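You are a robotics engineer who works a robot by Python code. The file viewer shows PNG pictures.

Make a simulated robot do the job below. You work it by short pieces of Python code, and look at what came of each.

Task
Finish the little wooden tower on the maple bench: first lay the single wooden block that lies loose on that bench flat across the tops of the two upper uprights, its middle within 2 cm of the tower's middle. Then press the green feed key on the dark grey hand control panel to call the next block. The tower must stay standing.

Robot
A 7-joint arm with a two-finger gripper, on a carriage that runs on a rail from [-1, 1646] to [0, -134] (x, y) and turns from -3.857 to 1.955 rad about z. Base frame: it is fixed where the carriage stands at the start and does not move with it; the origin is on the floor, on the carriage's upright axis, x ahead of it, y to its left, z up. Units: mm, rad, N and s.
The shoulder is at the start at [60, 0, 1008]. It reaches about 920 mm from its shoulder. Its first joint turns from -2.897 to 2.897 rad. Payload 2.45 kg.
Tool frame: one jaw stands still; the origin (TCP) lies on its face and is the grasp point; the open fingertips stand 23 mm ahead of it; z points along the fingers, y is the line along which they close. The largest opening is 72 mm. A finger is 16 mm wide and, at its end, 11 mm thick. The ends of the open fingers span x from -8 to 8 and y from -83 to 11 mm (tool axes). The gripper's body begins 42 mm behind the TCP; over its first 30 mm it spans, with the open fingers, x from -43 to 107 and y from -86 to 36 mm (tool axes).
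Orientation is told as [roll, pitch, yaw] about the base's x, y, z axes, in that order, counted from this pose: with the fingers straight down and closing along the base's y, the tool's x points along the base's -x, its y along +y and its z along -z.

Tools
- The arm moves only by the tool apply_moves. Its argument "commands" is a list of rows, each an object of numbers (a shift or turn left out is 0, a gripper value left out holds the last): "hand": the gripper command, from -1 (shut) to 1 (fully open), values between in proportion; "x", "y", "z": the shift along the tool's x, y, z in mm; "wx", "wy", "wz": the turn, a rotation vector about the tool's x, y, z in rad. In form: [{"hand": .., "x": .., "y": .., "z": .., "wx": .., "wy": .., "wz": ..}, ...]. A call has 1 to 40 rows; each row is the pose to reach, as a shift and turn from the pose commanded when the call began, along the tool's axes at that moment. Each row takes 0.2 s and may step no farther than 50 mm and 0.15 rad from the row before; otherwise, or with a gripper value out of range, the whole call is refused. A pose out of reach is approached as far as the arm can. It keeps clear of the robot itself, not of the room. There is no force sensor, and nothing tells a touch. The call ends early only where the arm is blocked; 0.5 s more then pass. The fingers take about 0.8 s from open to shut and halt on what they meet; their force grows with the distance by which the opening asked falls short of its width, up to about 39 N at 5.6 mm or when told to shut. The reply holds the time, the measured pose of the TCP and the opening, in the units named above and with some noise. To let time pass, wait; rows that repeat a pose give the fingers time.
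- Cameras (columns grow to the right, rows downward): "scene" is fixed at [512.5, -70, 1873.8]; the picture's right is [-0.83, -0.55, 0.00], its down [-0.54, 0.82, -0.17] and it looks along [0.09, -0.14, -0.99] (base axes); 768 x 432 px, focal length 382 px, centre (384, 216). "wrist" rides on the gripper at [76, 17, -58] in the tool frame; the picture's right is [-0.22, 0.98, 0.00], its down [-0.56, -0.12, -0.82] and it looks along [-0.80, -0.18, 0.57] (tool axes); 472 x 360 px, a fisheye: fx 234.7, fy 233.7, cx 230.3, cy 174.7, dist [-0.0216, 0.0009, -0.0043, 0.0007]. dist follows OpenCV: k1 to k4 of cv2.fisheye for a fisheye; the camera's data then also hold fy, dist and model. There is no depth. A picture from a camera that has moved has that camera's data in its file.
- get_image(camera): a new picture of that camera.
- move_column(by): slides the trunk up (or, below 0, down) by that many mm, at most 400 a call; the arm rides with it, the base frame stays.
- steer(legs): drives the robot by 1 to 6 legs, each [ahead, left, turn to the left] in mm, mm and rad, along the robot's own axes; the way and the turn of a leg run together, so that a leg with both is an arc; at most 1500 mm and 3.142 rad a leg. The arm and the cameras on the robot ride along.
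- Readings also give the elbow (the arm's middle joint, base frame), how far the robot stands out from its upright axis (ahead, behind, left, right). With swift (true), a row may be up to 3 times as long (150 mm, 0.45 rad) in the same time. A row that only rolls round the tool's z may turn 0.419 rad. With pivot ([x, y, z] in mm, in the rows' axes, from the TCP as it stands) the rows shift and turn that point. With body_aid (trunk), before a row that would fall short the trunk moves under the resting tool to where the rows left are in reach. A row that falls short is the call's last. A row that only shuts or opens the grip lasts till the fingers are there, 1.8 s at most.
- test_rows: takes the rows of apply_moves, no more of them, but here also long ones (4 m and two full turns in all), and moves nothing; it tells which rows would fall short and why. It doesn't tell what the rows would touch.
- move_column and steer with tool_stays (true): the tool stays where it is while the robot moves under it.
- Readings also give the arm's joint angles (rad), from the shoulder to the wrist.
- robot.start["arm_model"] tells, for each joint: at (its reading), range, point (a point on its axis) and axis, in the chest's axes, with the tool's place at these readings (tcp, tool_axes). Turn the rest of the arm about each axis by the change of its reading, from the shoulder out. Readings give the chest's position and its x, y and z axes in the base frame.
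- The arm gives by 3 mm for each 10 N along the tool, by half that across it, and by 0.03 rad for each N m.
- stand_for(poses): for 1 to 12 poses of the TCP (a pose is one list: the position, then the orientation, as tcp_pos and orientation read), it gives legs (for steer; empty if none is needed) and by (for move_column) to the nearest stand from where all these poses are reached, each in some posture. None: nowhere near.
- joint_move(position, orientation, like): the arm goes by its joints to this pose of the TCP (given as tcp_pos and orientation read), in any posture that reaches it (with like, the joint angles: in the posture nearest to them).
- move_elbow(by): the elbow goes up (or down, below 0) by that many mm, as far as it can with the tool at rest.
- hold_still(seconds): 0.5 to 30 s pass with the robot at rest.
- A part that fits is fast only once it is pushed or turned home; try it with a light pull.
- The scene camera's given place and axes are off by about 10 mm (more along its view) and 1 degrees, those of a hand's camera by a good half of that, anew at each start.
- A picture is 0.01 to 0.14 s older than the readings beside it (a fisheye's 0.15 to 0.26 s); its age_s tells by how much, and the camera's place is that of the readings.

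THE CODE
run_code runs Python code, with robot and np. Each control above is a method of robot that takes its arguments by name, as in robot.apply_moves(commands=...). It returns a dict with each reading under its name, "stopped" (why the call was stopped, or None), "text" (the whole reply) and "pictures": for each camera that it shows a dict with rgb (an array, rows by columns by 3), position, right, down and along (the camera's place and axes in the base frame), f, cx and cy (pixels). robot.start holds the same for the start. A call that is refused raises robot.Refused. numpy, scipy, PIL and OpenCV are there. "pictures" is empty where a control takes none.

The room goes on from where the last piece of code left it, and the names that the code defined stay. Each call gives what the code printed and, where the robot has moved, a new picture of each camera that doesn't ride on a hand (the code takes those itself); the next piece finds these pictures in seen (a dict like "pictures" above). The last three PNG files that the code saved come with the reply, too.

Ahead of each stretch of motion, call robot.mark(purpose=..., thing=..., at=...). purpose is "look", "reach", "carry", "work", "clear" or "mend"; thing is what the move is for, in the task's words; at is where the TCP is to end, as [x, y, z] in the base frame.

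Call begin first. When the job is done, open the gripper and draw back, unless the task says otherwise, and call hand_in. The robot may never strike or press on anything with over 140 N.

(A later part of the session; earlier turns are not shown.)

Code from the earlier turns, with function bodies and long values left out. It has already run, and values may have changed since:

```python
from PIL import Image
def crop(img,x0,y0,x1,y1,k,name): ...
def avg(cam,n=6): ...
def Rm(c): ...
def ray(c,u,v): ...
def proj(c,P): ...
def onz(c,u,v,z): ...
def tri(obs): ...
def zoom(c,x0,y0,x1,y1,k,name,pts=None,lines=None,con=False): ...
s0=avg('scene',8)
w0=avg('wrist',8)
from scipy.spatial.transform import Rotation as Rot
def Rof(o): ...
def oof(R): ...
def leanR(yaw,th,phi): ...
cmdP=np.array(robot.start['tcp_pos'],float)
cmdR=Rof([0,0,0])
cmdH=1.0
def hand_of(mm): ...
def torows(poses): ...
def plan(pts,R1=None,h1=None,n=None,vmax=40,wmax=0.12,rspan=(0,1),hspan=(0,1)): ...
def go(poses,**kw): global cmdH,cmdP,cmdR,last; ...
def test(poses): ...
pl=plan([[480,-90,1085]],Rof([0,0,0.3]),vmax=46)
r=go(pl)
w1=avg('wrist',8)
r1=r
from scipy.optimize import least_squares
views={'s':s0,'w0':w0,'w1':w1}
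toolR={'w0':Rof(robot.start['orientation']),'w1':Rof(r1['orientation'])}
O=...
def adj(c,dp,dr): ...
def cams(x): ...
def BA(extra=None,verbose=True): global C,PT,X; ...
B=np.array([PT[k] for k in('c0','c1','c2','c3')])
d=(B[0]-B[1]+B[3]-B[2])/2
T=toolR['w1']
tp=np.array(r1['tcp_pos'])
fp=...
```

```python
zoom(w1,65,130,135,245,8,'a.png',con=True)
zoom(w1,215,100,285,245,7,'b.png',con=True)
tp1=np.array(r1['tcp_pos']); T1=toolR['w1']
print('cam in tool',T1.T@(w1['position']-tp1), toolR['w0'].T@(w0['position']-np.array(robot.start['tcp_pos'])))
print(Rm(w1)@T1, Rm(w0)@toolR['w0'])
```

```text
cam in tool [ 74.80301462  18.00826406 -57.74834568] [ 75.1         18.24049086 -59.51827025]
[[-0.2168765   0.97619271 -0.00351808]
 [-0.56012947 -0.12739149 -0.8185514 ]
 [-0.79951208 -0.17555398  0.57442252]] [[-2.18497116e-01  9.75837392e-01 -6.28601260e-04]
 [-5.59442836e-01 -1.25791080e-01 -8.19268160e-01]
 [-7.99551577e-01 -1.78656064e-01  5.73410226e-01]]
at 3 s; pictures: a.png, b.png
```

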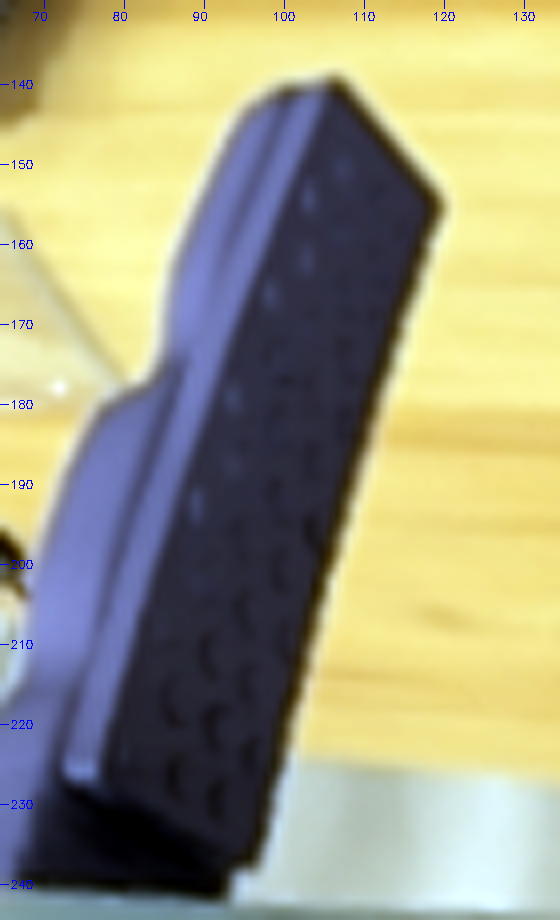

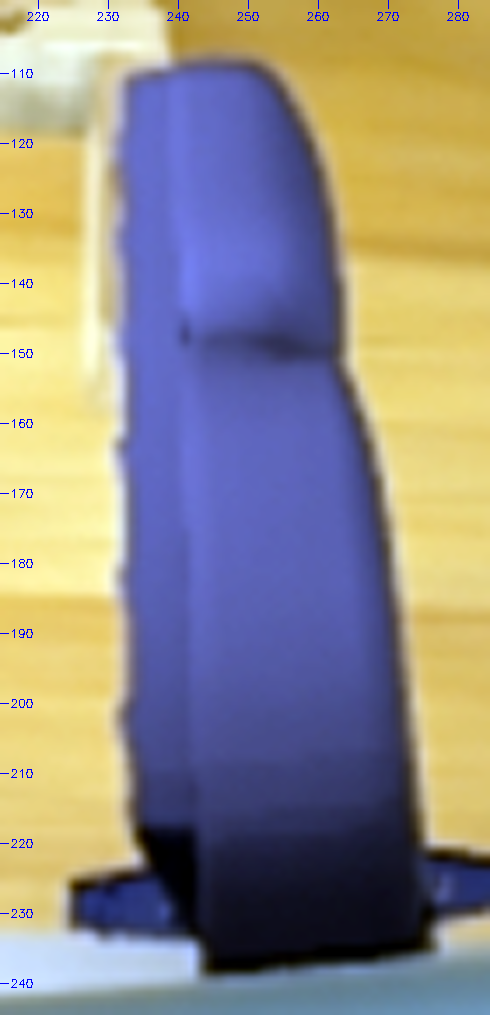

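```python
Mn=Rm(w0)@Rof([0,0,0])
cn=np.array([75.6,17.2,-58.3])
def toolcam(x):
    c=dict(w0); c['position']=cn.copy(); c['right'],c['down'],c['along']=Mn
    return adj(c,x[6:9],x[9:12])
def fing(x,c,P):
    tc=toolcam(x); r=[]
    for p,uv in [((8,0,23),(231.5,110.3)),((8,-71.8,23),(106.8,138.8)),((-8,-71.8,23),(120.2,155.3))]:
        r+=list((proj(tc,p)[0]-uv)/1.2)
    # pad edges are parallel to tool z
    for p,uv in [((8,0),(232,200)),((8,-71.8),(77.3,227)),((-8,-71.8),(96.8,237.5))]:
        q=proj(tc,[(p[0],p[1],z) for z in np.linspace(-35,10,46)]); r.append((np.interp(uv[1],q[::-1,1],q[::-1,0])-uv[0])/1.2)
    return np.array(r)
BA(fing); print(fing(X,C,PT).round(2))
B=np.array([PT[k] for k in('c0','c1','c2','c3')]); d=(B[0]-B[1]+B[3]-B[2])/2
print(B.mean(0),np.linalg.norm(d),np.degrees(np.arctan2(d[1],d[0])),np.linalg.norm(B[0]-B[3]+B[1]-B[2])/2)
```

```text
cost 9.070705664729404 scene [ 6.2 -3.4  0.7] [ 1.19 -0.4  -0.21] wrist [ 0.1 -2.6 -2.4] [0.7 0.5 1.1] [-0.03 -0.33 -0.  ]
topA [ 621.  -132.1  961.4] [2.7 1.3 2.1] {'s': [-0.0, -0.3], 'w0': [0.3, -0.0], 'w1': [-0.0, -0.1]}
topB [621.4 -76.3 961.4] [2.9 1.7 2.1] {'s': [-0.0, -0.3], 'w0': [0.3, -0.1]}
sLA [ 608.2 -134.2  835.1] [2.9 1.7 3. ] {'w0': [0.0, -0.0], 'w1': [-0.0, 0.0]}
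sLB [609.6 -78.6 833.9] [3.2 1.7 3.4] {'w0': [-0.1, 0.1], 'w1': [0.1, -0.1]}
sBeam [ 608.9 -106.2  879.2] [2.9 1.5 3. ] {'w0': [-0.1, 0.1], 'w1': [0.0, -0.1]}
sUA [ 608.2 -131.4  925. ] [2.7 1.4 2.5] {'w0': [-0.0, 0.0], 'w1': [0.0, -0.0]}
c0 [759.4 109.4 811.8] [5.  2.8 4.1] {'s': [-0.2, 0.1], 'w0': [-0.2, 0.1], 'w1': [-0.1, -0.2]}
c1 [694.1  70.4 811.7] [4.3 2.5 4.1] {'s': [0.2, 0.0], 'w0': [0.1, 0.3], 'w1': [0.0, 0.0]}
c2 [681.9  92.6 811.8] [4.2 2.6 4.1] {'s': [-0.0, 0.2], 'w0': [-0.3, -0.2], 'w1': [0.0, 0.1]}
c3 [746.7 130.5 811.8] [4.9 3.  4.1] {'s': [0.0, 0.1], 'w0': [0.1, 0.0], 'w1': [-0.1, 0.0]}
green [ 687.7 -556.7  846.1] [3.3 2.6 3. ] {'s': [0.1, -0.1], 'w0': [0.1, 0.0], 'w1': [0.1, 0.0]}
white [ 712.5 -581.   846.6] [3.4 2.8 3.2] {'s': [0.1, -0.1], 'w0': [0.0, 0.1], 'w1': [0.1, -0.1]}
red [ 738.6 -528.7  867.5] [3.4 2.7 3. ] {'s': [-0.0, 0.1], 'w0': [-0.2, 0.0], 'w1': [0.1, 0.1]}
logo [ 583.  -517.2  842.6] [2.8 2.3 2.7] {'s': [-0.2, 0.2], 'w0': [-0.2, -0.1], 'w1': [-0.1, 0.1]}
scr1 [ 523.9 -464.8  841.5] [2.5 2.  2.4] {'s': [-0.2, 0.2], 'w0': [-0.2, 0.1], 'w1': [-0.0, 0.0]}
scr2 [ 609.3 -374.7  840. ] [2.8 2.5 3. ] {'s': [0.1, -0.0], 'w1': [0.0, 0.0]}
scr3 [ 733.9 -488.2  842.1] [3.4 2.6 3. ] {'s': [0.0, -0.0], 'w0': [-0.0, 0.3], 'w1': [0.1, -0.2]}
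scr4 [ 678.9 -615.1  841.8] [3.4 2.8 3.3] {'s': [-0.0, -0.2], 'w0': [0.3, -0.5], 'w1': [-0.3, 0.2]}
[-0.15  0.25 -0.29 -0.29  0.51  0.25 -0.1  -1.06  1.06]
[720.51396647 100.72326793 811.76882321] 75.55398262677001 30.575484356131994 24.977315705510076
at 3 s; pictures: none, as the robot has not moved
```

```python
yawB=np.radians(30.6); RB=Rof([0,0,yawB]); cB=B.mean(0)
g=cB+RB[:,1]*15.5
pl=plan([[610,35,1048],[695,102,965],[g[0],g[1],872]],RB,hand_of(48),vmax=44,rspan=(0,0.75),hspan=(0.1,0.7))
print(np.array([p[0] for p in pl]).round())
robot.mark(purpose='reach',thing='loose wooden block',at=[float(g[0]),float(g[1]),824.])
r2=go(pl)
w2=avg('wrist',8)
views['w2']=w2; toolR['w2']=Rof(r2['orientation'])
c2_=adj(w2,toolR['w2']@X[6:9],toolR['w2']@X[9:12])
q=proj(c2_,B); print(q)
zoom(w2,0,0,472,360,2,'w.png',pts=q)
zoom(w2,150,30,270,150,8,'a.png',pts=q)
```

```text
[[ 484.  -86. 1084.]
 [ 494.  -76. 1083.]
 [ 510.  -59. 1080.]
 [ 531.  -38. 1076.]
 [ 556.  -14. 1070.]
 [ 584.   12. 1060.]
 [ 613.   38. 1046.]
 [ 642.   62. 1028.]
 [ 669.   82. 1005.]
 [ 690.   98.  976.]
 [ 702.  107.  944.]
 [ 708.  111.  915.]
 [ 711.  113.  892.]
 [ 712.  114.  877.]
 [ 713.  114.  872.]]
stopped None | cmd [712.6 114.1 872. ] [0.    0.    0.534] | got [711.6, 115.4, 872.7] [0.001, -0.006, 0.533] open 48.1 elbow [425.7, 21.2, 1183.6] q [-0.037, 1.033, 0.298, 1.1, -0.634, 1.227, -0.531] t 6.5
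[[205.79403588 130.02016685]
 [166.03986338  36.94088764]
 [211.34037732  25.84459473]
 [239.08248643 124.29262461]]
at 7 s; pictures: scene, w.png, a.png
```

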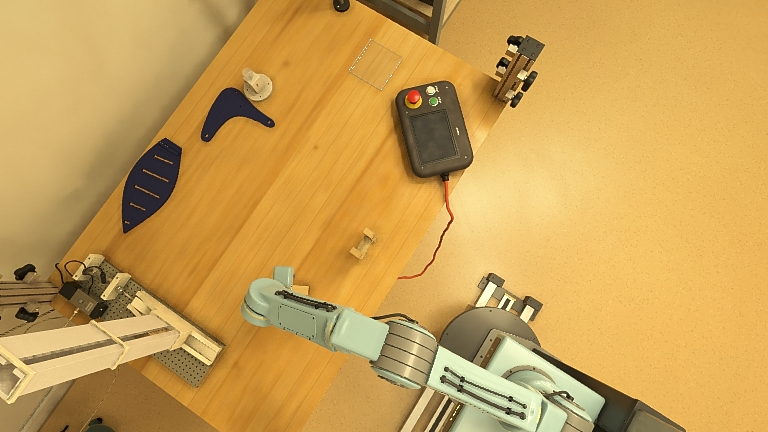

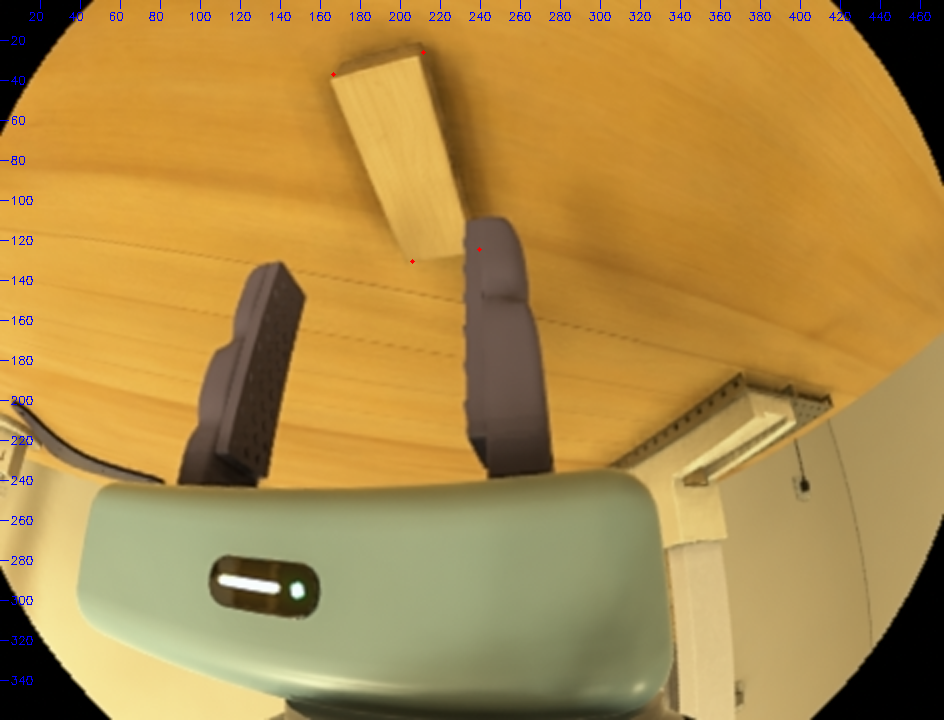

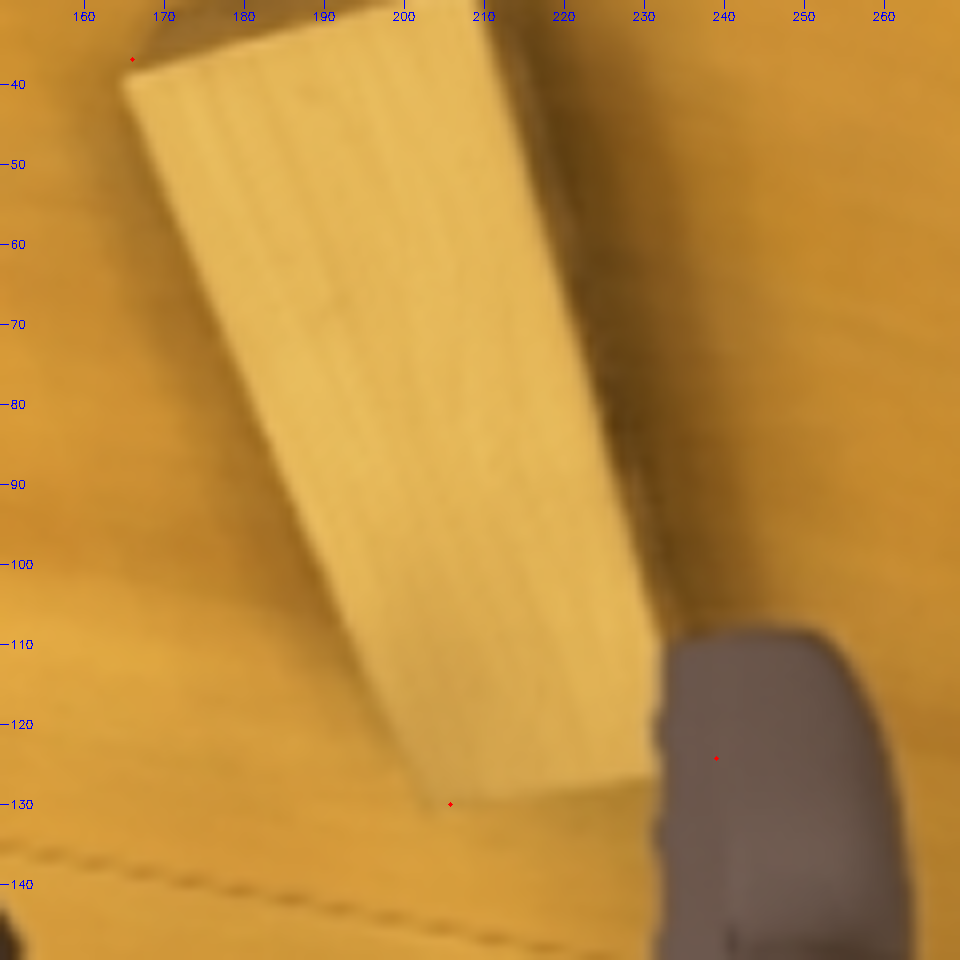

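```python
zoom(w2,155,10,225,50,14,'a.png',con=True)
O['c0']['w2']=(203.3,131.2); O['c1']['w2']=(164.5,39.2); O['c2']['w2']=(209.6,27.2)
BA(fing)
B=np.array([PT[k] for k in('c0','c1','c2','c3')]); d=(B[0]-B[1]+B[3]-B[2])/2
print(B.mean(0),np.linalg.norm(d),np.degrees(np.arctan2(d[1],d[0])),np.linalg.norm(B[0]-B[3]+B[1]-B[2])/2)
for t in (12,15,18): print(t,proj(C['w2'],B[1:3]-[0,0,t]).round(1).tolist(),proj(C['w1'],B[1:3]-[0,0,t]).round(1).tolist())
```

```text
cost 9.872058328070748 scene [ 6.4 -3.2  1.1] [ 1.15 -0.44 -0.32] wrist [ 0.  -2.5 -2.1] [0.7 0.5 0.9] [ 0.04 -0.42  0.07]
topA [ 621.8 -132.6  961.5] [1.6 0.9 1.6] {'s': [-0.0, -0.3], 'w0': [0.3, -0.1], 'w1': [-0.0, -0.0]}
topB [622.3 -76.9 961.5] [1.7 1.3 1.6] {'s': [-0.0, -0.3], 'w0': [0.3, -0.1]}
sLA [ 609.  -134.9  835.2] [2.1 1.1 2.6] {'w0': [0.0, -0.0], 'w1': [-0.0, 0.0]}
sLB [610.5 -79.2 833.9] [2.3 1.1 2.9] {'w0': [-0.1, 0.1], 'w1': [0.0, -0.1]}
sBeam [ 609.7 -106.8  879.2] [2.1 1.  2.5] {'w0': [-0.0, 0.1], 'w1': [0.0, -0.0]}
sUA [ 608.9 -132.   925.1] [2.  0.9 2.1] {'w0': [0.0, -0.0], 'w1': [-0.0, 0.0]}
c0 [760.9 108.  811.9] [2.1 0.8 2.1] {'s': [-0.1, -0.0], 'w0': [-0.3, 0.1], 'w1': [-0.3, -0.2], 'w2': [0.2, -0.0]}
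c1 [695.6  70.  811.8] [1.4 0.7 2.1] {'s': [0.1, 0.1], 'w0': [0.2, 0.4], 'w1': [0.1, 0.1], 'w2': [-0.0, -0.0]}
c2 [682.9  92.  811.9] [1.3 0.7 2.1] {'s': [0.0, 0.3], 'w0': [-0.2, -0.2], 'w1': [0.1, 0.0], 'w2': [-0.1, 0.0]}
c3 [748.1 129.7 811.9] [1.9 1.2 2.1] {'s': [0.0, 0.1], 'w0': [0.1, 0.1], 'w1': [-0.1, 0.0]}
green [ 687.6 -557.3  847. ] [2.7 2.  2.6] {'s': [0.1, -0.1], 'w0': [0.1, 0.0], 'w1': [0.1, 0.0]}
white [ 712.4 -581.7  847.6] [2.9 2.1 2.7] {'s': [0.1, -0.1], 'w0': [0.0, 0.2], 'w1': [0.1, -0.1]}
red [ 738.5 -529.4  868.4] [2.7 1.9 2.5] {'s': [-0.0, 0.1], 'w0': [-0.2, 0.0], 'w1': [0.1, 0.1]}
logo [ 583.  -517.7  843.3] [2.4 1.8 2.3] {'s': [-0.2, 0.2], 'w0': [-0.2, -0.1], 'w1': [-0.1, 0.1]}
scr1 [ 524.  -465.3  842. ] [2.1 1.6 2.1] {'s': [-0.2, 0.2], 'w0': [-0.2, 0.0], 'w1': [-0.1, 0.0]}
scr2 [ 609.6 -375.4  840.5] [2.2 2.  2.7] {'s': [0.1, -0.0], 'w1': [0.0, 0.0]}
scr3 [ 734. -489.  843.] [2.6 1.8 2.6] {'s': [0.0, -0.0], 'w0': [-0.0, 0.3], 'w1': [0.1, -0.2]}
scr4 [ 678.7 -615.6  842.8] [2.9 2.2 2.8] {'s': [-0.0, -0.2], 'w0': [0.3, -0.5], 'w1': [-0.3, 0.2]}
[721.89080745  99.92822491 811.88094782] 75.4422710547757 30.13158770981491 25.33601405898576
12 [[169.0, 31.8], [211.1, 20.8]] [[301.8, 119.6], [313.7, 116.3]]
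15 [[170.1, 30.1], [211.4, 19.4]] [[301.5, 118.6], [313.3, 115.3]]
18 [[171.1, 28.5], [211.7, 18.0]] [[301.2, 117.6], [312.9, 114.3]]
at 7 s; pictures: a.png
```

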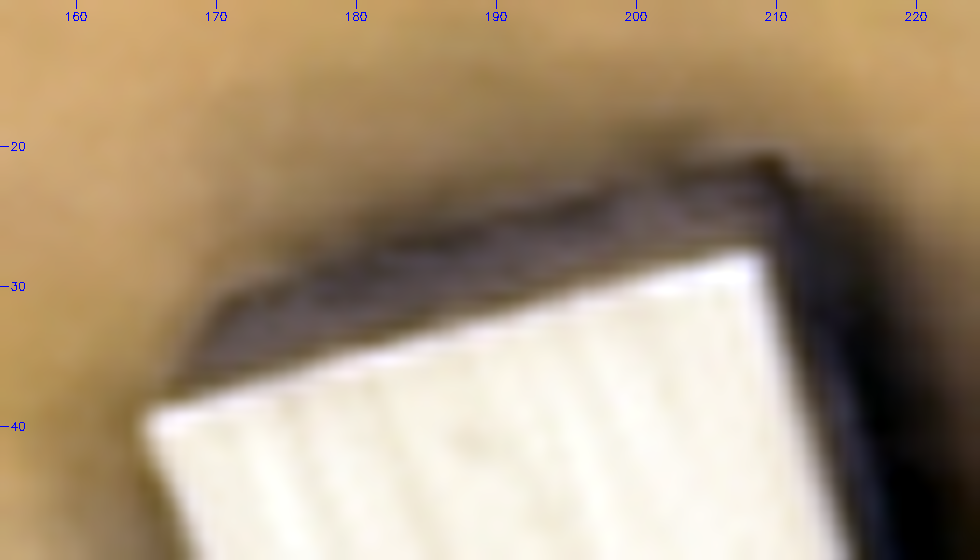

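```python
yawB=np.radians(30.3); RB=Rof([0,0,yawB]); cB=B.mean(0)
g=cB+RB[:,1]*14.3; g[2]=823.0
robot.mark(purpose='reach',thing='loose wooden block',at=[float(v) for v in g])
r3=go(plan([g],RB,hand_of(42),n=5))
w3=avg('wrist',4)
tc=toolcam(X); Tm=Rof(r3['orientation']); tp=np.array(r3['tcp_pos'])
Bt=(B-tp)@Tm; print(Bt.round(1))
zoom(w3,100,30,300,230,5,'a.png',pts=proj(tc,Bt))
```

```text
stopped None | cmd [714.7 112.3 823. ] [0.    0.    0.529] | got [715.4, 112.0, 823.3] [0.003, -0.003, 0.526] open 41.3 elbow [441.9, 23.0, 1158.1] q [-0.038, 1.107, 0.288, 1.098, -0.621, 1.145, -0.492] t 8.2
[[-37.3 -26.4  11.4]
 [ 38.3 -26.4  11.3]
 [ 38.1  -1.   11.3]
 [-37.1  -1.1  11.5]]
at 8 s; pictures: scene, a.png
```

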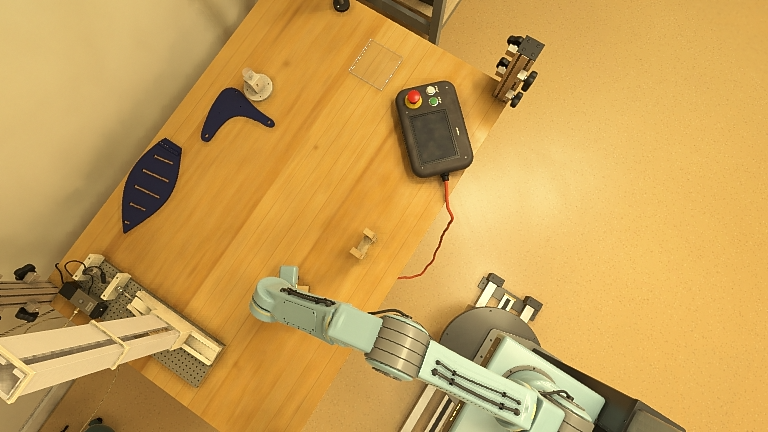

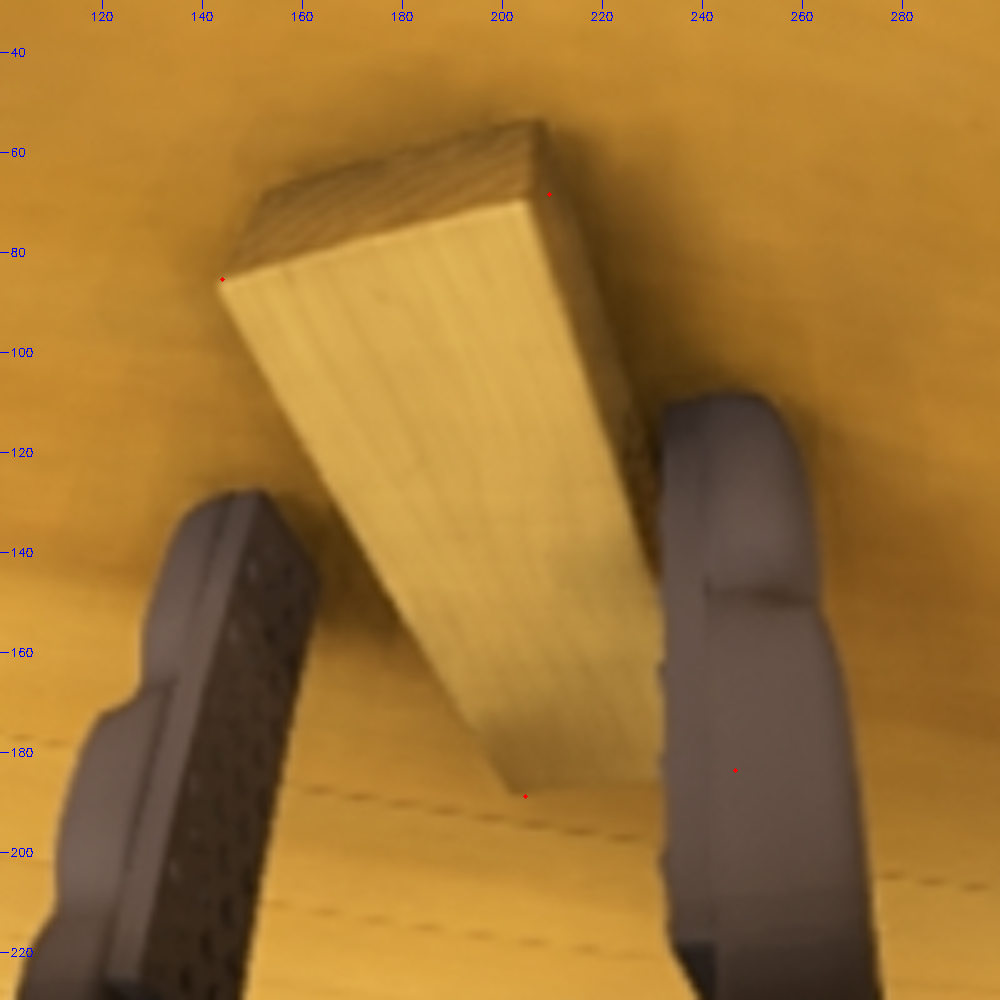

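```python
r4=go([(cmdP,cmdR,hand_of(17))])
w4=avg('wrist',6)
zoom(w4,100,30,300,230,5,'a.png',pts=proj(tc,Bt))
```

```text
stopped None | cmd [714.7 112.3 823. ] [0.    0.    0.529] | got [715.4, 112.0, 823.2] [0.003, -0.003, 0.526] open 23.4 elbow [441.9, 23.0, 1158.1] q [-0.038, 1.107, 0.288, 1.098, -0.621, 1.145, -0.492] t 9.2
at 9 s; pictures: scene, a.png
```

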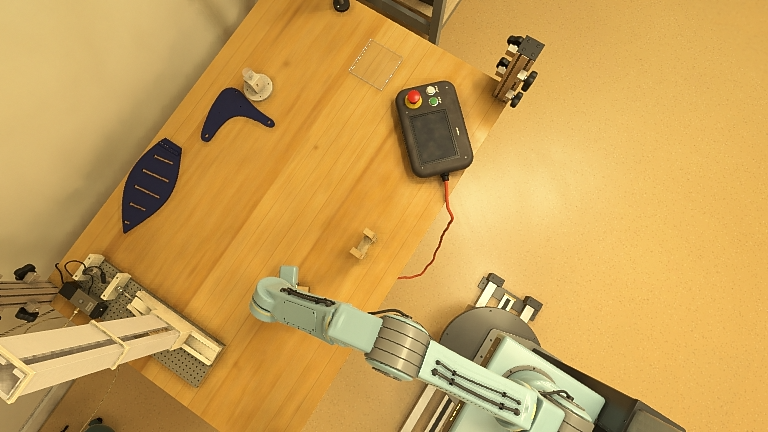

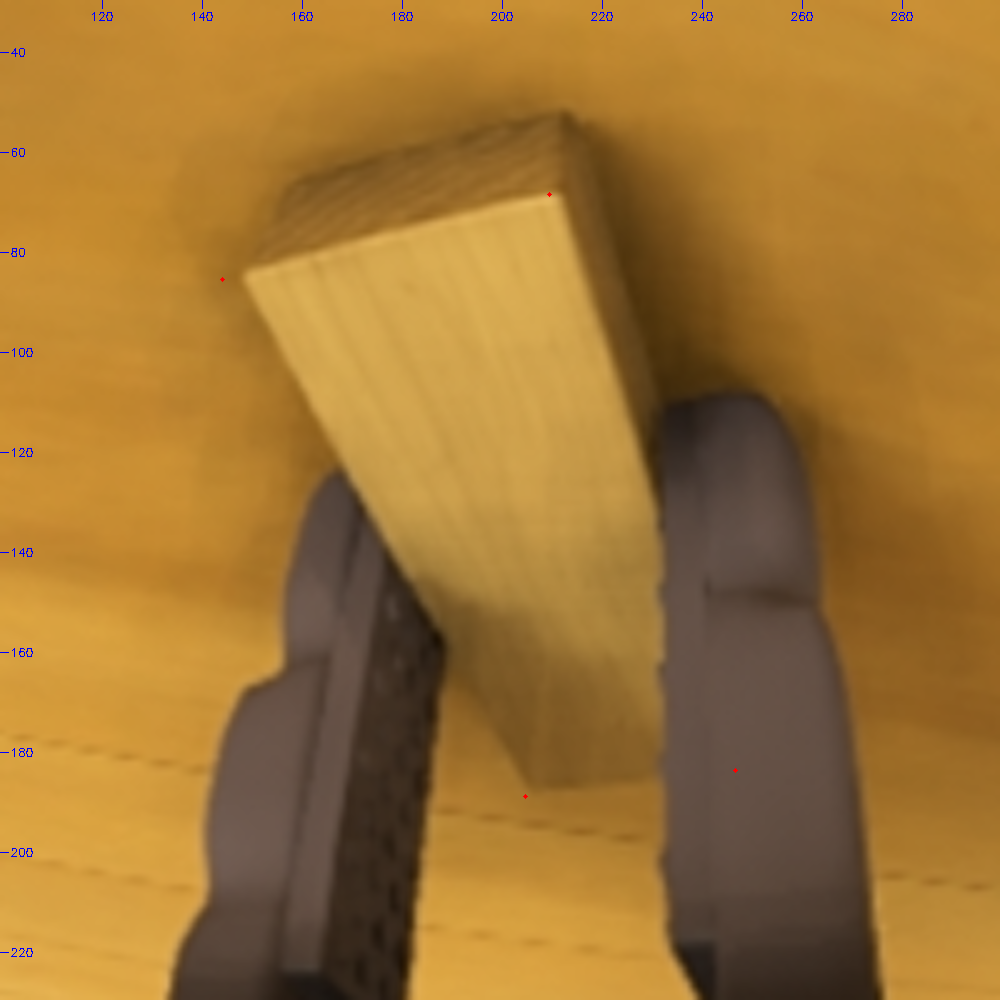

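```python
cT=(PT['topA']+PT['topB'])/2; RT=Rof([0,0,np.radians(89.5)])
pT=cT+RT[:,1]*12.3; pT[2]=987.7
pl=plan([[713,109,895],[693,62,995],[645,-35,1036],[pT[0],pT[1],1016]],RT,n=17,rspan=(0.15,0.92))
print(np.array([list(p[0])+[np.degrees(oof(p[1])[2])] for p in pl]).round())
robot.mark(purpose='carry',thing='wooden block onto the two upper uprights',at=[float(v) for v in pT])
r5=go(pl)
w5=avg('wrist',8)
views['w5']=w5; toolR['w5']=Rof(r5['orientation'])
c5=adj(w5,toolR['w5']@X[6:9],toolR['w5']@X[9:12])
def rect(c,a,b,z=0): return np.array([c+[sx*a,sy*b,z] for sx,sy in[(-1,-1),(1,-1),(1,1),(-1,1)]])
q=proj(c5,np.r_[rect(PT['topA'],12.5,7.5),rect(PT['topB'],12.5,7.5)]); print(q.round(1))
zoom(w5,0,0,472,360,2,'w.png',pts=q)
zoom(w5,110,0,290,200,5,'a.png',pts=q)
```

```text
[[ 715.  112.  827.   30.]
 [ 715.  112.  838.   30.]
 [ 714.  112.  855.   31.]
 [ 714.  111.  877.   32.]
 [ 712.  108.  903.   36.]
 [ 709.  100.  932.   40.]
 [ 704.   87.  961.   46.]
 [ 696.   69.  988.   53.]
 [ 685.   45. 1010.   59.]
 [ 672.   19. 1025.   66.]
 [ 658.   -9. 1034.   72.]
 [ 645.  -35. 1036.   78.]
 [ 633.  -59. 1032.   83.]
 [ 623.  -78. 1027.   87.]
 [ 616.  -92. 1021.   89.]
 [ 611. -101. 1017.   90.]
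 [ 610. -105. 1016.   90.]]
stopped None | cmd [ 609.7 -104.6 1016. ] [0.    0.    1.562] | got [610.2, -103.9, 1017.4] [-0.001, 0.004, 1.56] open 23.4 elbow [301.4, -118.7, 1313.1] q [0.52, 0.642, 0.536, 1.494, -0.714, 1.293, -1.831] t 13.1
[[220.3  28.4]
 [173.7  40.8]
 [183.2  63.4]
 [227.4  52.8]
 [241.9 108.7]
 [204.3 115.6]
 [210.9 131.2]
 [246.3 125.3]]
at 13 s; pictures: scene, w.png, a.png
```

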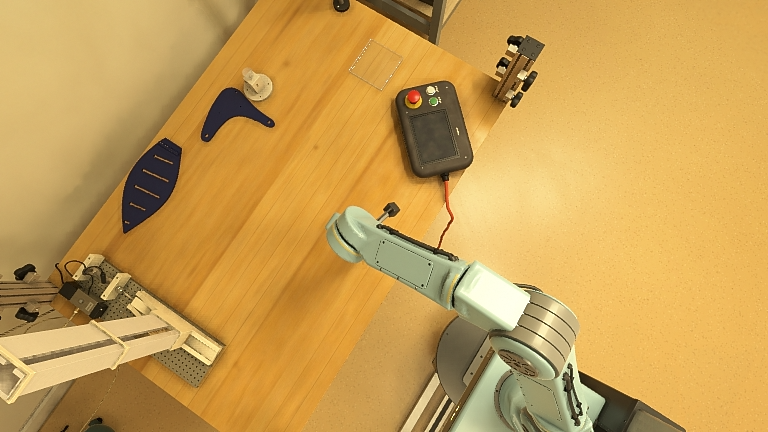

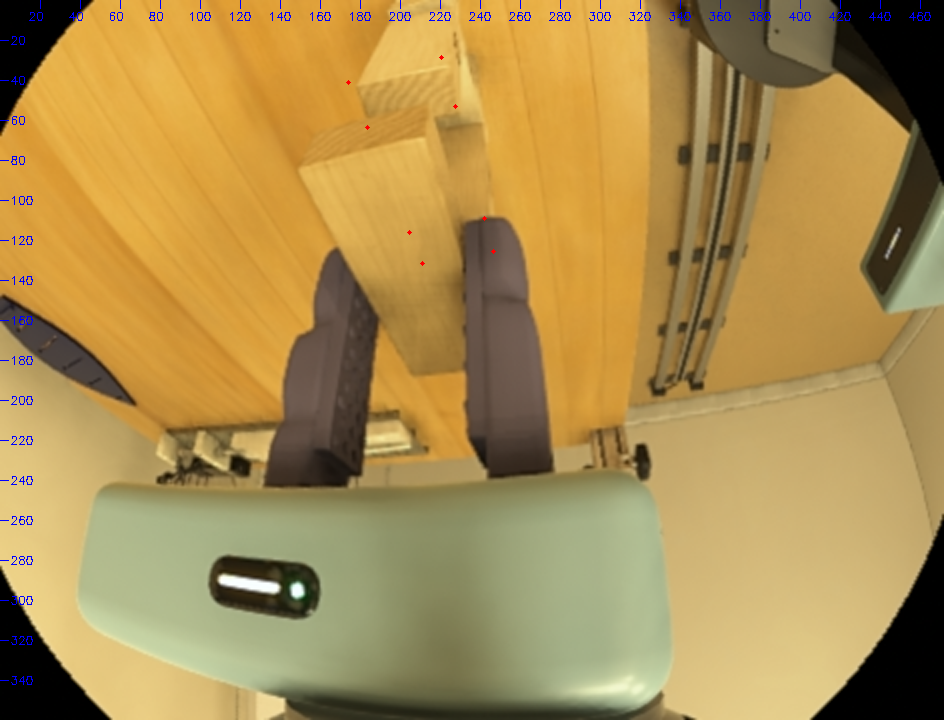

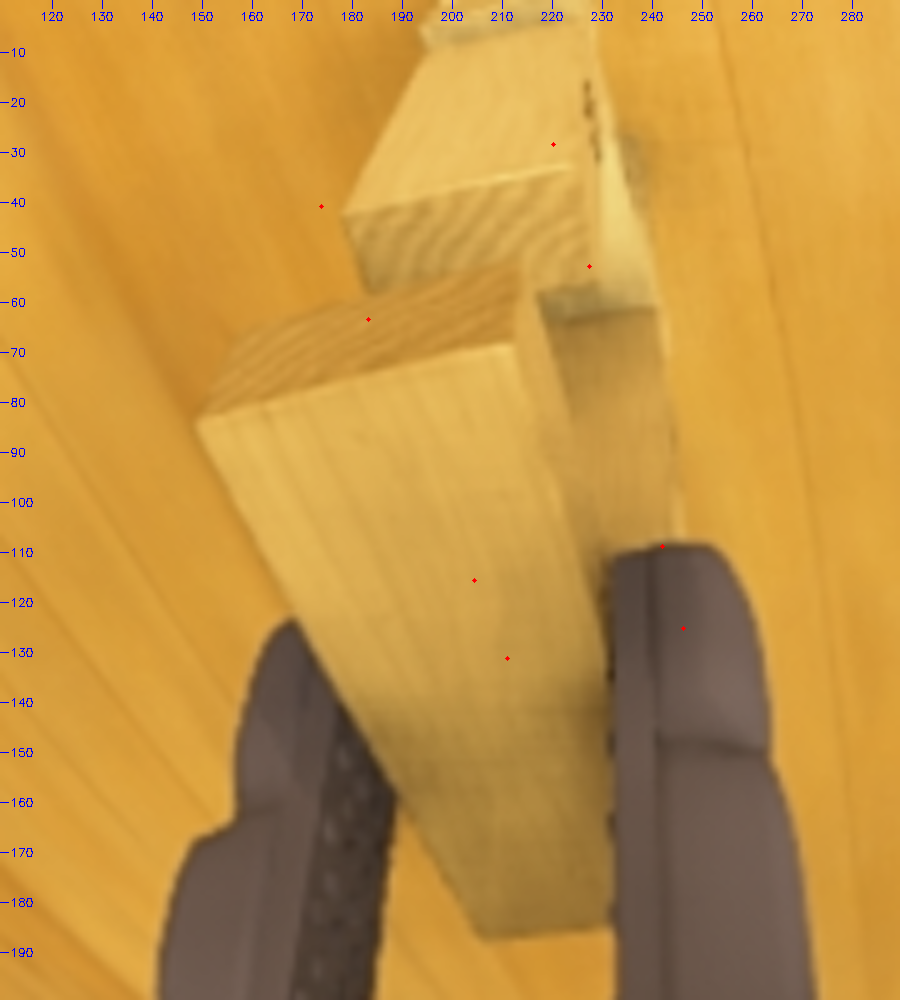

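```python
zoom(w5,165,0,255,115,9,'a.png',con=True)
zoom(w1,172,130,242,165,14,'b.png',con=True)
```

```text
at 13 s; pictures: a.png, b.png
```

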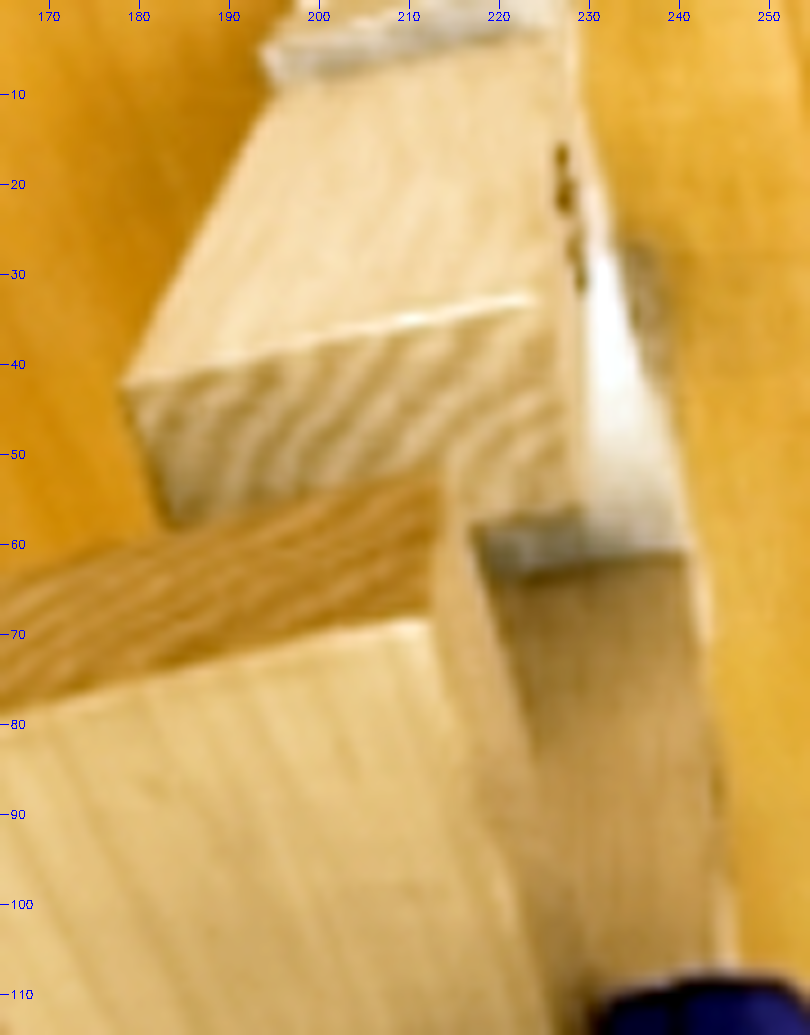

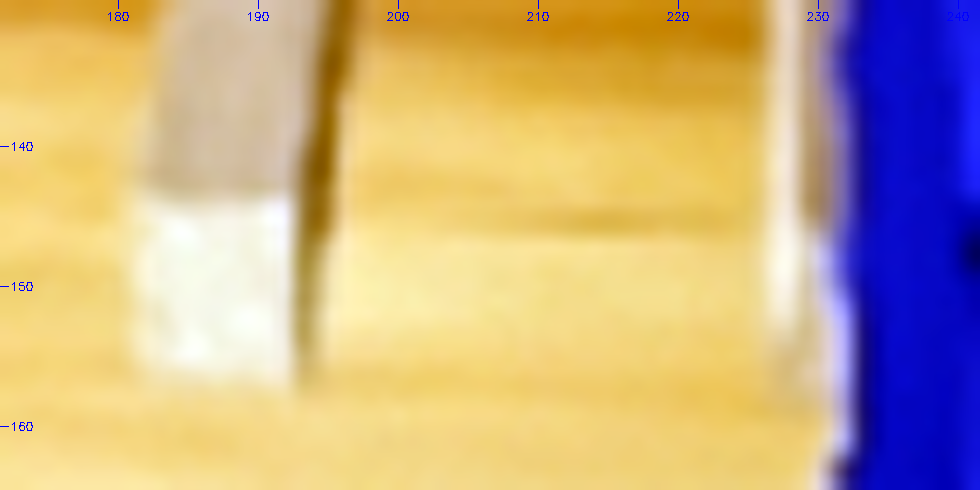

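```python
O['A0']={'w5':(224.5,32.4),'w1':(181.1,143.6),'s':(374.3,233.2)}
O['A1']={'w5':(178,42.3),'w1':(181.5,156.8),'s':(365.9,226.7)}
O['A3']={'w5':(229.5,56.3),'w1':(192.7,143.6),'s':(371,238.4)}
O['B0']={'w1':(228.9,145.6),'s':(361.3,252.6)}
O['sUA']['w5']=(227.8,23.7)
def ex2(x,c,P):
    r=list(fing(x,c,P))
    r+=[(P[k][2]-P['topA'][2])/0.3 for k in('A0','A1','A3','B0')]
    r+=list(((P['A1']+P['A3'])/2-P['topA'])[:2]/0.3)
    return np.array(r)
BA(ex2)
print('A size',np.linalg.norm(PT['A0']-PT['A1']),np.linalg.norm(PT['A0']-PT['A3']))
tc=toolcam(X)
# held block in tool frame
uv=np.array([(148.3,84.2),(212.3,67.9),(205.6,187.8),(158,66.5),(213.5,51.5)])
loc=np.array([(37.5,-12.5,-7.5),(37.5,12.5,-7.5),(-37.5,-12.5,-7.5),(37.5,-12.5,7.5),(37.5,12.5,7.5)])
f=least_squares(lambda p:np.r_[(proj(tc,loc@Rot.from_rotvec(p[3:]).as_matrix().T+p[:3])-uv).ravel(),p[3:]/0.01],[0,-12.5,19,0,0,0])
print(f.x.round(3),f.fun.round(1))
print('tcp now',r5['tcp_pos'],'from cam',C['w5']['position']-toolR['w5']@tc['position'])
```

```text
cost 14.420124202461496 scene [ 4.5 -3.4  0.1] [ 1.18 -0.49 -0.25] wrist [ 0.5 -2.3 -2.7] [0.6 0.5 0.8] [-0.04 -0.42  0.04]
topA [ 620.  -132.   963.1] [0.7 0.6 1. ] {'s': [0.1, -0.1], 'w0': [0.4, -0.0], 'w1': [-0.1, 0.0]}
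topB [620.8 -76.5 963.1] [1.2 1.1 1. ] {'s': [0.0, -0.3], 'w0': [0.3, -0.0]}
sLA [ 608.  -134.1  836.4] [1.9 0.9 2.3] {'w0': [0.0, -0.0], 'w1': [-0.0, 0.0]}
sLB [609.4 -78.6 835.3] [2.1 1.  2.6] {'w0': [-0.1, 0.1], 'w1': [0.0, -0.1]}
sBeam [ 608.6 -106.2  880.5] [1.9 0.8 2.2] {'w0': [-0.0, 0.1], 'w1': [0.0, -0.0]}
sUA [ 607.8 -131.5  926.2] [0.8 0.6 1.2] {'w0': [-0.0, -0.0], 'w1': [-0.1, -0.0], 'w5': [-0.0, 0.1]}
c0 [759.  108.  813.6] [1.5 0.8 1.6] {'s': [0.0, -0.0], 'w0': [-0.4, 0.1], 'w1': [-0.4, -0.3], 'w2': [0.2, 0.0]}
c1 [694.2  70.3 813.6] [1.  0.7 1.6] {'s': [-0.0, 0.1], 'w0': [0.2, 0.4], 'w1': [0.1, 0.2], 'w2': [-0.0, -0.1]}
c2 [681.7  92.2 813.6] [0.9 0.7 1.6] {'s': [-0.0, 0.2], 'w0': [-0.3, -0.2], 'w1': [0.0, 0.1], 'w2': [-0.0, -0.0]}
c3 [746.4 129.9 813.6] [1.5 1.1 1.6] {'s': [-0.0, 0.1], 'w0': [0.0, 0.0], 'w1': [-0.1, 0.0]}
green [ 687.  -556.2  847.3] [2.5 1.8 2.5] {'s': [0.1, -0.1], 'w0': [0.1, -0.0], 'w1': [0.1, 0.0]}
white [ 711.8 -580.6  847.8] [2.6 1.9 2.6] {'s': [0.1, -0.1], 'w0': [0.1, 0.1], 'w1': [0.1, -0.1]}
red [ 737.8 -528.3  868.8] [2.4 1.7 2.4] {'s': [-0.0, 0.1], 'w0': [-0.2, 0.0], 'w1': [0.1, 0.1]}
logo [ 582.5 -516.7  843.6] [2.2 1.6 2.2] {'s': [-0.2, 0.2], 'w0': [-0.1, -0.1], 'w1': [-0.1, 0.1]}
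scr1 [ 523.6 -464.4  842.4] [1.9 1.4 2. ] {'s': [-0.2, 0.2], 'w0': [-0.2, 0.0], 'w1': [-0.1, 0.0]}
scr2 [ 609.  -374.4  841. ] [2.  1.9 2.7] {'s': [0.0, -0.0], 'w1': [0.0, 0.0]}
scr3 [ 733.3 -487.9  843.4] [2.4 1.6 2.4] {'s': [0.0, -0.0], 'w0': [-0.0, 0.3], 'w1': [0.1, -0.2]}
scr4 [ 678.2 -614.6  842.9] [2.7 2.1 2.8] {'s': [-0.0, -0.2], 'w0': [0.3, -0.5], 'w1': [-0.3, 0.2]}
A0 [ 607.4 -138.6  963.2] [0.7 0.6 1. ] {'w5': [-0.0, 0.1], 'w1': [-0.1, -0.2], 's': [0.0, -0.1]}
A1 [ 631.8 -139.8  963.2] [0.7 0.6 1. ] {'w5': [-0.2, -0.0], 'w1': [0.2, -0.4], 's': [0.2, 0.4]}
A3 [ 608.1 -124.2  963.1] [0.7 0.6 1. ] {'w5': [0.2, -0.2], 'w1': [0.4, 0.6], 's': [-0.2, -0.5]}
B0 [607.7 -82.2 963.1] [1.  0.7 1. ] {'w1': [-0.1, -0.0], 's': [-0.1, 0.1]}
A size 24.473631092601178 14.391410127248887
[ 1.9000e-02 -1.2904e+01  1.9849e+01  2.0000e-03 -5.0000e-03  3.0000e-03] [ 0.2  0.5 -0.5  0.4  0.3 -0.3 -0.4 -0.5  0.5 -0.3  0.2 -0.5  0.3]
tcp now [610.2, -103.9, 1017.4] from cam [ 610.51968276 -103.36499326 1017.38959473]
at 13 s; pictures: none, as the robot has not moved
```

```python
views['w3']=w3; toolR['w3']=Rof(r3['orientation'])
O['c0']['w3']=(202.3,188.5); O['c1']['w3']=(142.8,86.3); O['c2']['w3']=(204.7,69.5)
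O['d1']={'w3':(152.5,67.8),'w2':(169.8,30.8)}; O['d2']={'w3':(207.3,53.0),'w2':(210.6,20.2)}
def ex3(x,c,P): return np.r_[ex2(x,c,P),(P['d1']-P['c1'])[:2]/0.2,(P['d2']-P['c2'])[:2]/0.2]
BA(ex3,verbose=False)
for k in('topA','topB','c0','c1','c2','d1','d2','green'): print(k,PT[k].round(1))
print('len',np.linalg.norm(PT['c0']-PT['c1']),'wid',np.linalg.norm(PT['c2']-PT['c1']))
zt=(PT['d1'][2]+PT['d2'][2])/2
print('tower h',PT['topA'][2]-zt,'descent from hover',(C['w5']['position'][2]-PT['topA'][2])-(C['w3']['position'][2]-zt))
```

```text
cost 19.576217187491117 scene [ 2.9 -3.2  0.5] [ 1.16 -0.6  -0.31] wrist [ 0.7 -2.1 -2.6] [0.6 0.4 0.8] [ 0.05 -0.48  0.07]
topA [ 620.1 -132.3  963.4]
topB [620.9 -76.8 963.3]
c0 [760.  107.8 813.3]
c1 [695.   70.2 813.2]
c2 [682.5  91.6 813.3]
d1 [695.1  70.3 798.7]
d2 [682.5  91.6 799.8]
green [ 686.8 -556.5  848.3]
len 75.04550753182997 wid 24.805201869445064
tower h 164.1238988345831 descent from hover 28.99187650881163
at 13 s; pictures: none, as the robot has not moved
```

```python
RT=Rof([0,0,np.radians(89.3)])
pT=np.array([607.4,-105.0,986.6])
robot.mark(purpose='carry',thing='wooden block onto the two upper uprights',at=[float(v) for v in pT])
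P0=cmdP.copy(); pl=[]
for s,sx in zip([0.12,0.38,0.65,0.84,0.95,1.0],[0.3,0.7,1,1,1,1]):
    pl.append((np.array([P0[0]+(pT[0]-P0[0])*sx,P0[1]+(pT[1]-P0[1])*sx,P0[2]+(pT[2]-P0[2])*s]),RT,cmdH))
r6=go(pl)
w6=avg('wrist',8)
c6=adj(w6,Rof(r6['orientation'])@X[6:9],Rof(r6['orientation'])@X[9:12])
q=proj(c6,[PT[k] for k in('A0','A1','A3','B0')]); print(q.round(1))
zoom(w6,0,0,472,360,2,'w.png',pts=q)
zoom(w6,135,15,255,135,8,'a.png',pts=q,con=True)
```

```text
stopped None | cmd [ 607.4 -105.   986.6] [0.    0.    1.559] | got [607.1, -103.6, 988.0] [-0.002, 0.004, 1.56] open 23.4 elbow [310.8, -122.6, 1308.2] q [0.52, 0.67, 0.527, 1.543, -0.707, 1.206, -1.782] t 14.5
[[214.9  59. ]
 [158.6  71.4]
 [222.1  87. ]
 [242.  148. ]]
at 14 s; pictures: scene, w.png, a.png
```

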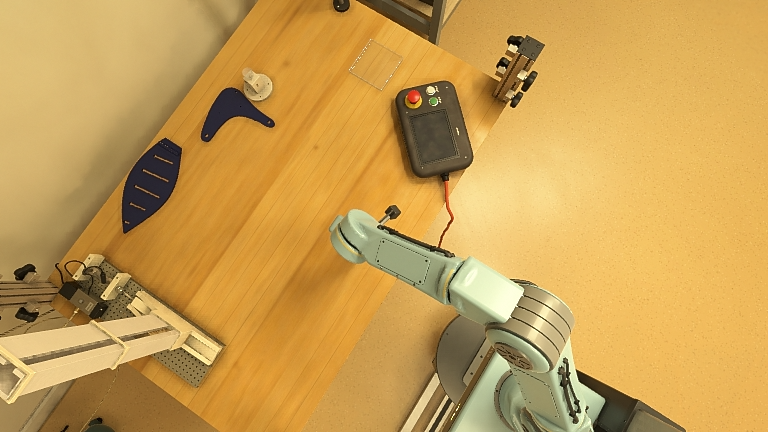

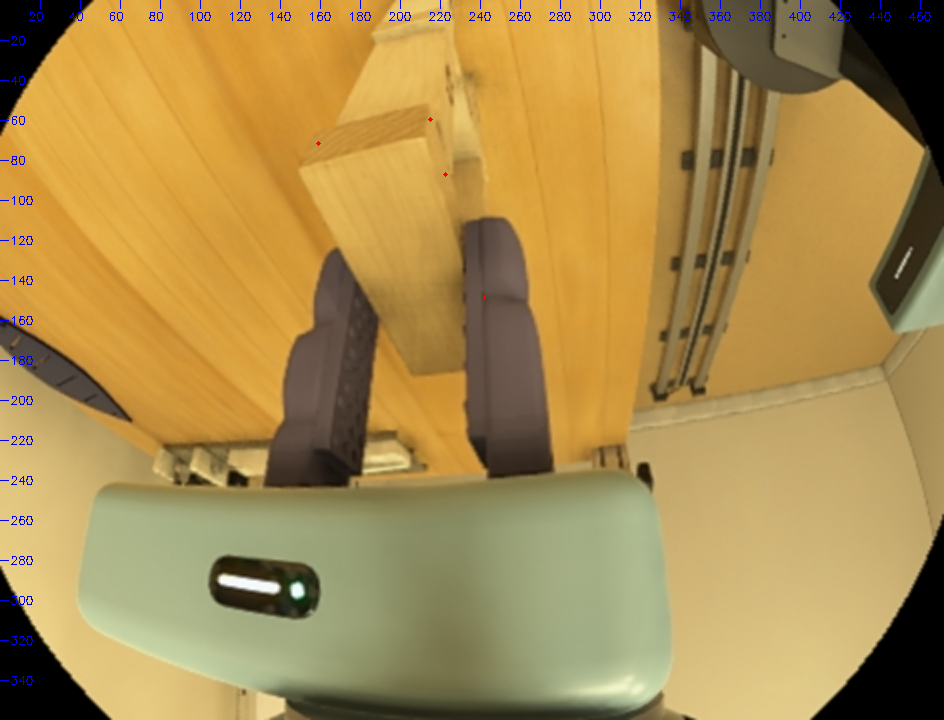

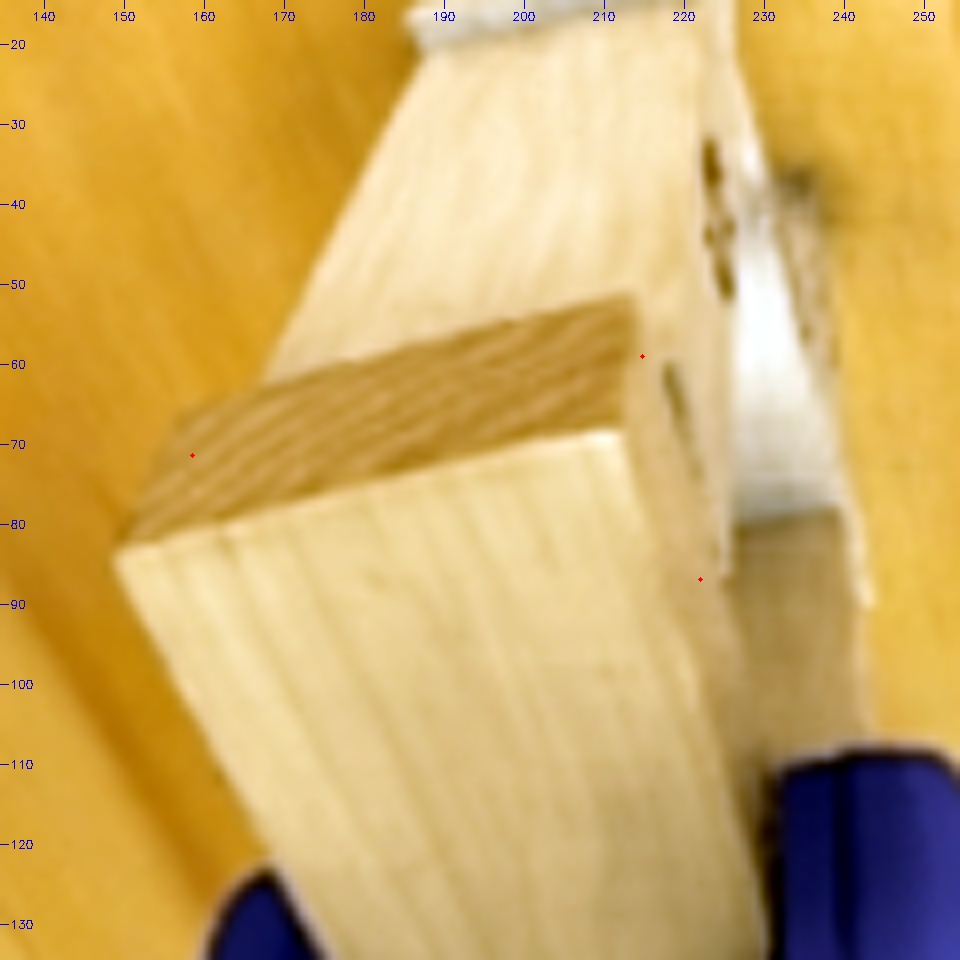

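```python
P0=cmdP.copy(); ty=cmdR[:,1]
robot.mark(purpose='clear',thing='wooden block on the tower',at=[603.4,-105.,1055.])
pl=[(P0,RT,hand_of(21)),(P0,RT,hand_of(25)),(P0,RT,hand_of(31)),(P0+ty*1.5,RT,hand_of(38)),(P0+ty*4,RT,hand_of(42))]
r7=go(pl)
w7=avg('wrist',6)
zoom(w7,100,0,300,230,4,'a.png')
```

```text
stopped None | cmd [ 603.4 -105.   986.6] [0.    0.    1.559] | got [602.6, -104.2, 988.0] [-0.002, 0.002, 1.56] open 41.6 elbow [308.0, -118.4, 1307.3] q [0.525, 0.661, 0.529, 1.559, -0.702, 1.197, -1.778] t 16.6
at 17 s; pictures: scene, a.png
```

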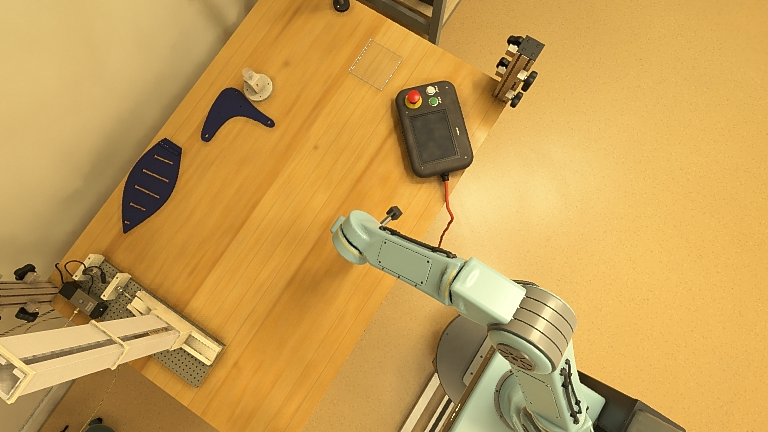

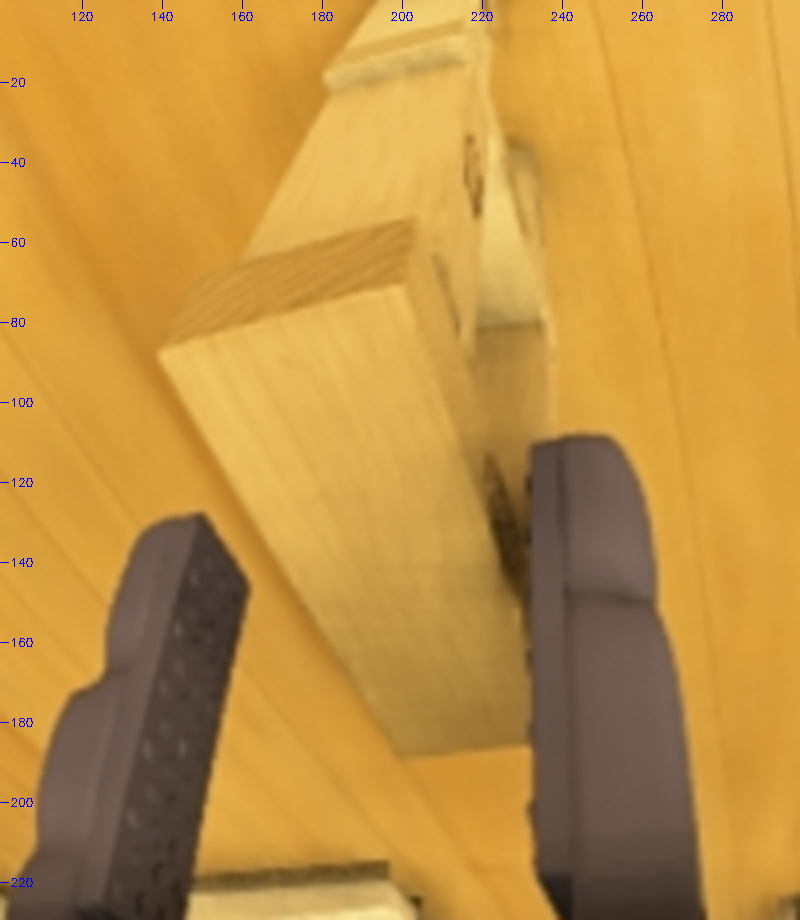

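```python
r8=go(plan([cmdP+[0,0,66]],n=5))
w8=avg('wrist',6)
zoom(w8,100,0,300,200,4,'a.png')
print(r8['text'])
```

```text
stopped None | cmd [ 603.4 -105.  1052.6] [0.    0.    1.559] | got [604.3, -103.9, 1053.6] [-0.002, 0.002, 1.56] open 41.6 elbow [288.4, -110.1, 1325.3] q [0.527, 0.592, 0.539, 1.463, -0.709, 1.382, -1.89] t 18.0
time: 18.0
tcp_pos: [604.3, -103.9, 1053.6]
orientation: [-0.002, 0.002, 1.56]
opening: 41.6
joint angles: [0.527, 0.592, 0.539, 1.463, -0.709, 1.382, -1.89]
elbow: [288.4, -110.1, 1325.3]
joints allow a turn about the tool's z of: [6.283, -1.222]
trunk travel left (down, up): [-491.0, 99.0]
robot x, y, heading: [2.1, 2.4, -0.0]
stands out: [681.0, 228.0, 1856.0, 344.0]
chest position: [-1.1, -0.9, 1009.1]
chest axes: [[1.0, 0.0, 0.0], [0.0, 1.0, 0.0], [0.0, 0.0, 1.0]]
at 18 s; pictures: scene, a.png
```

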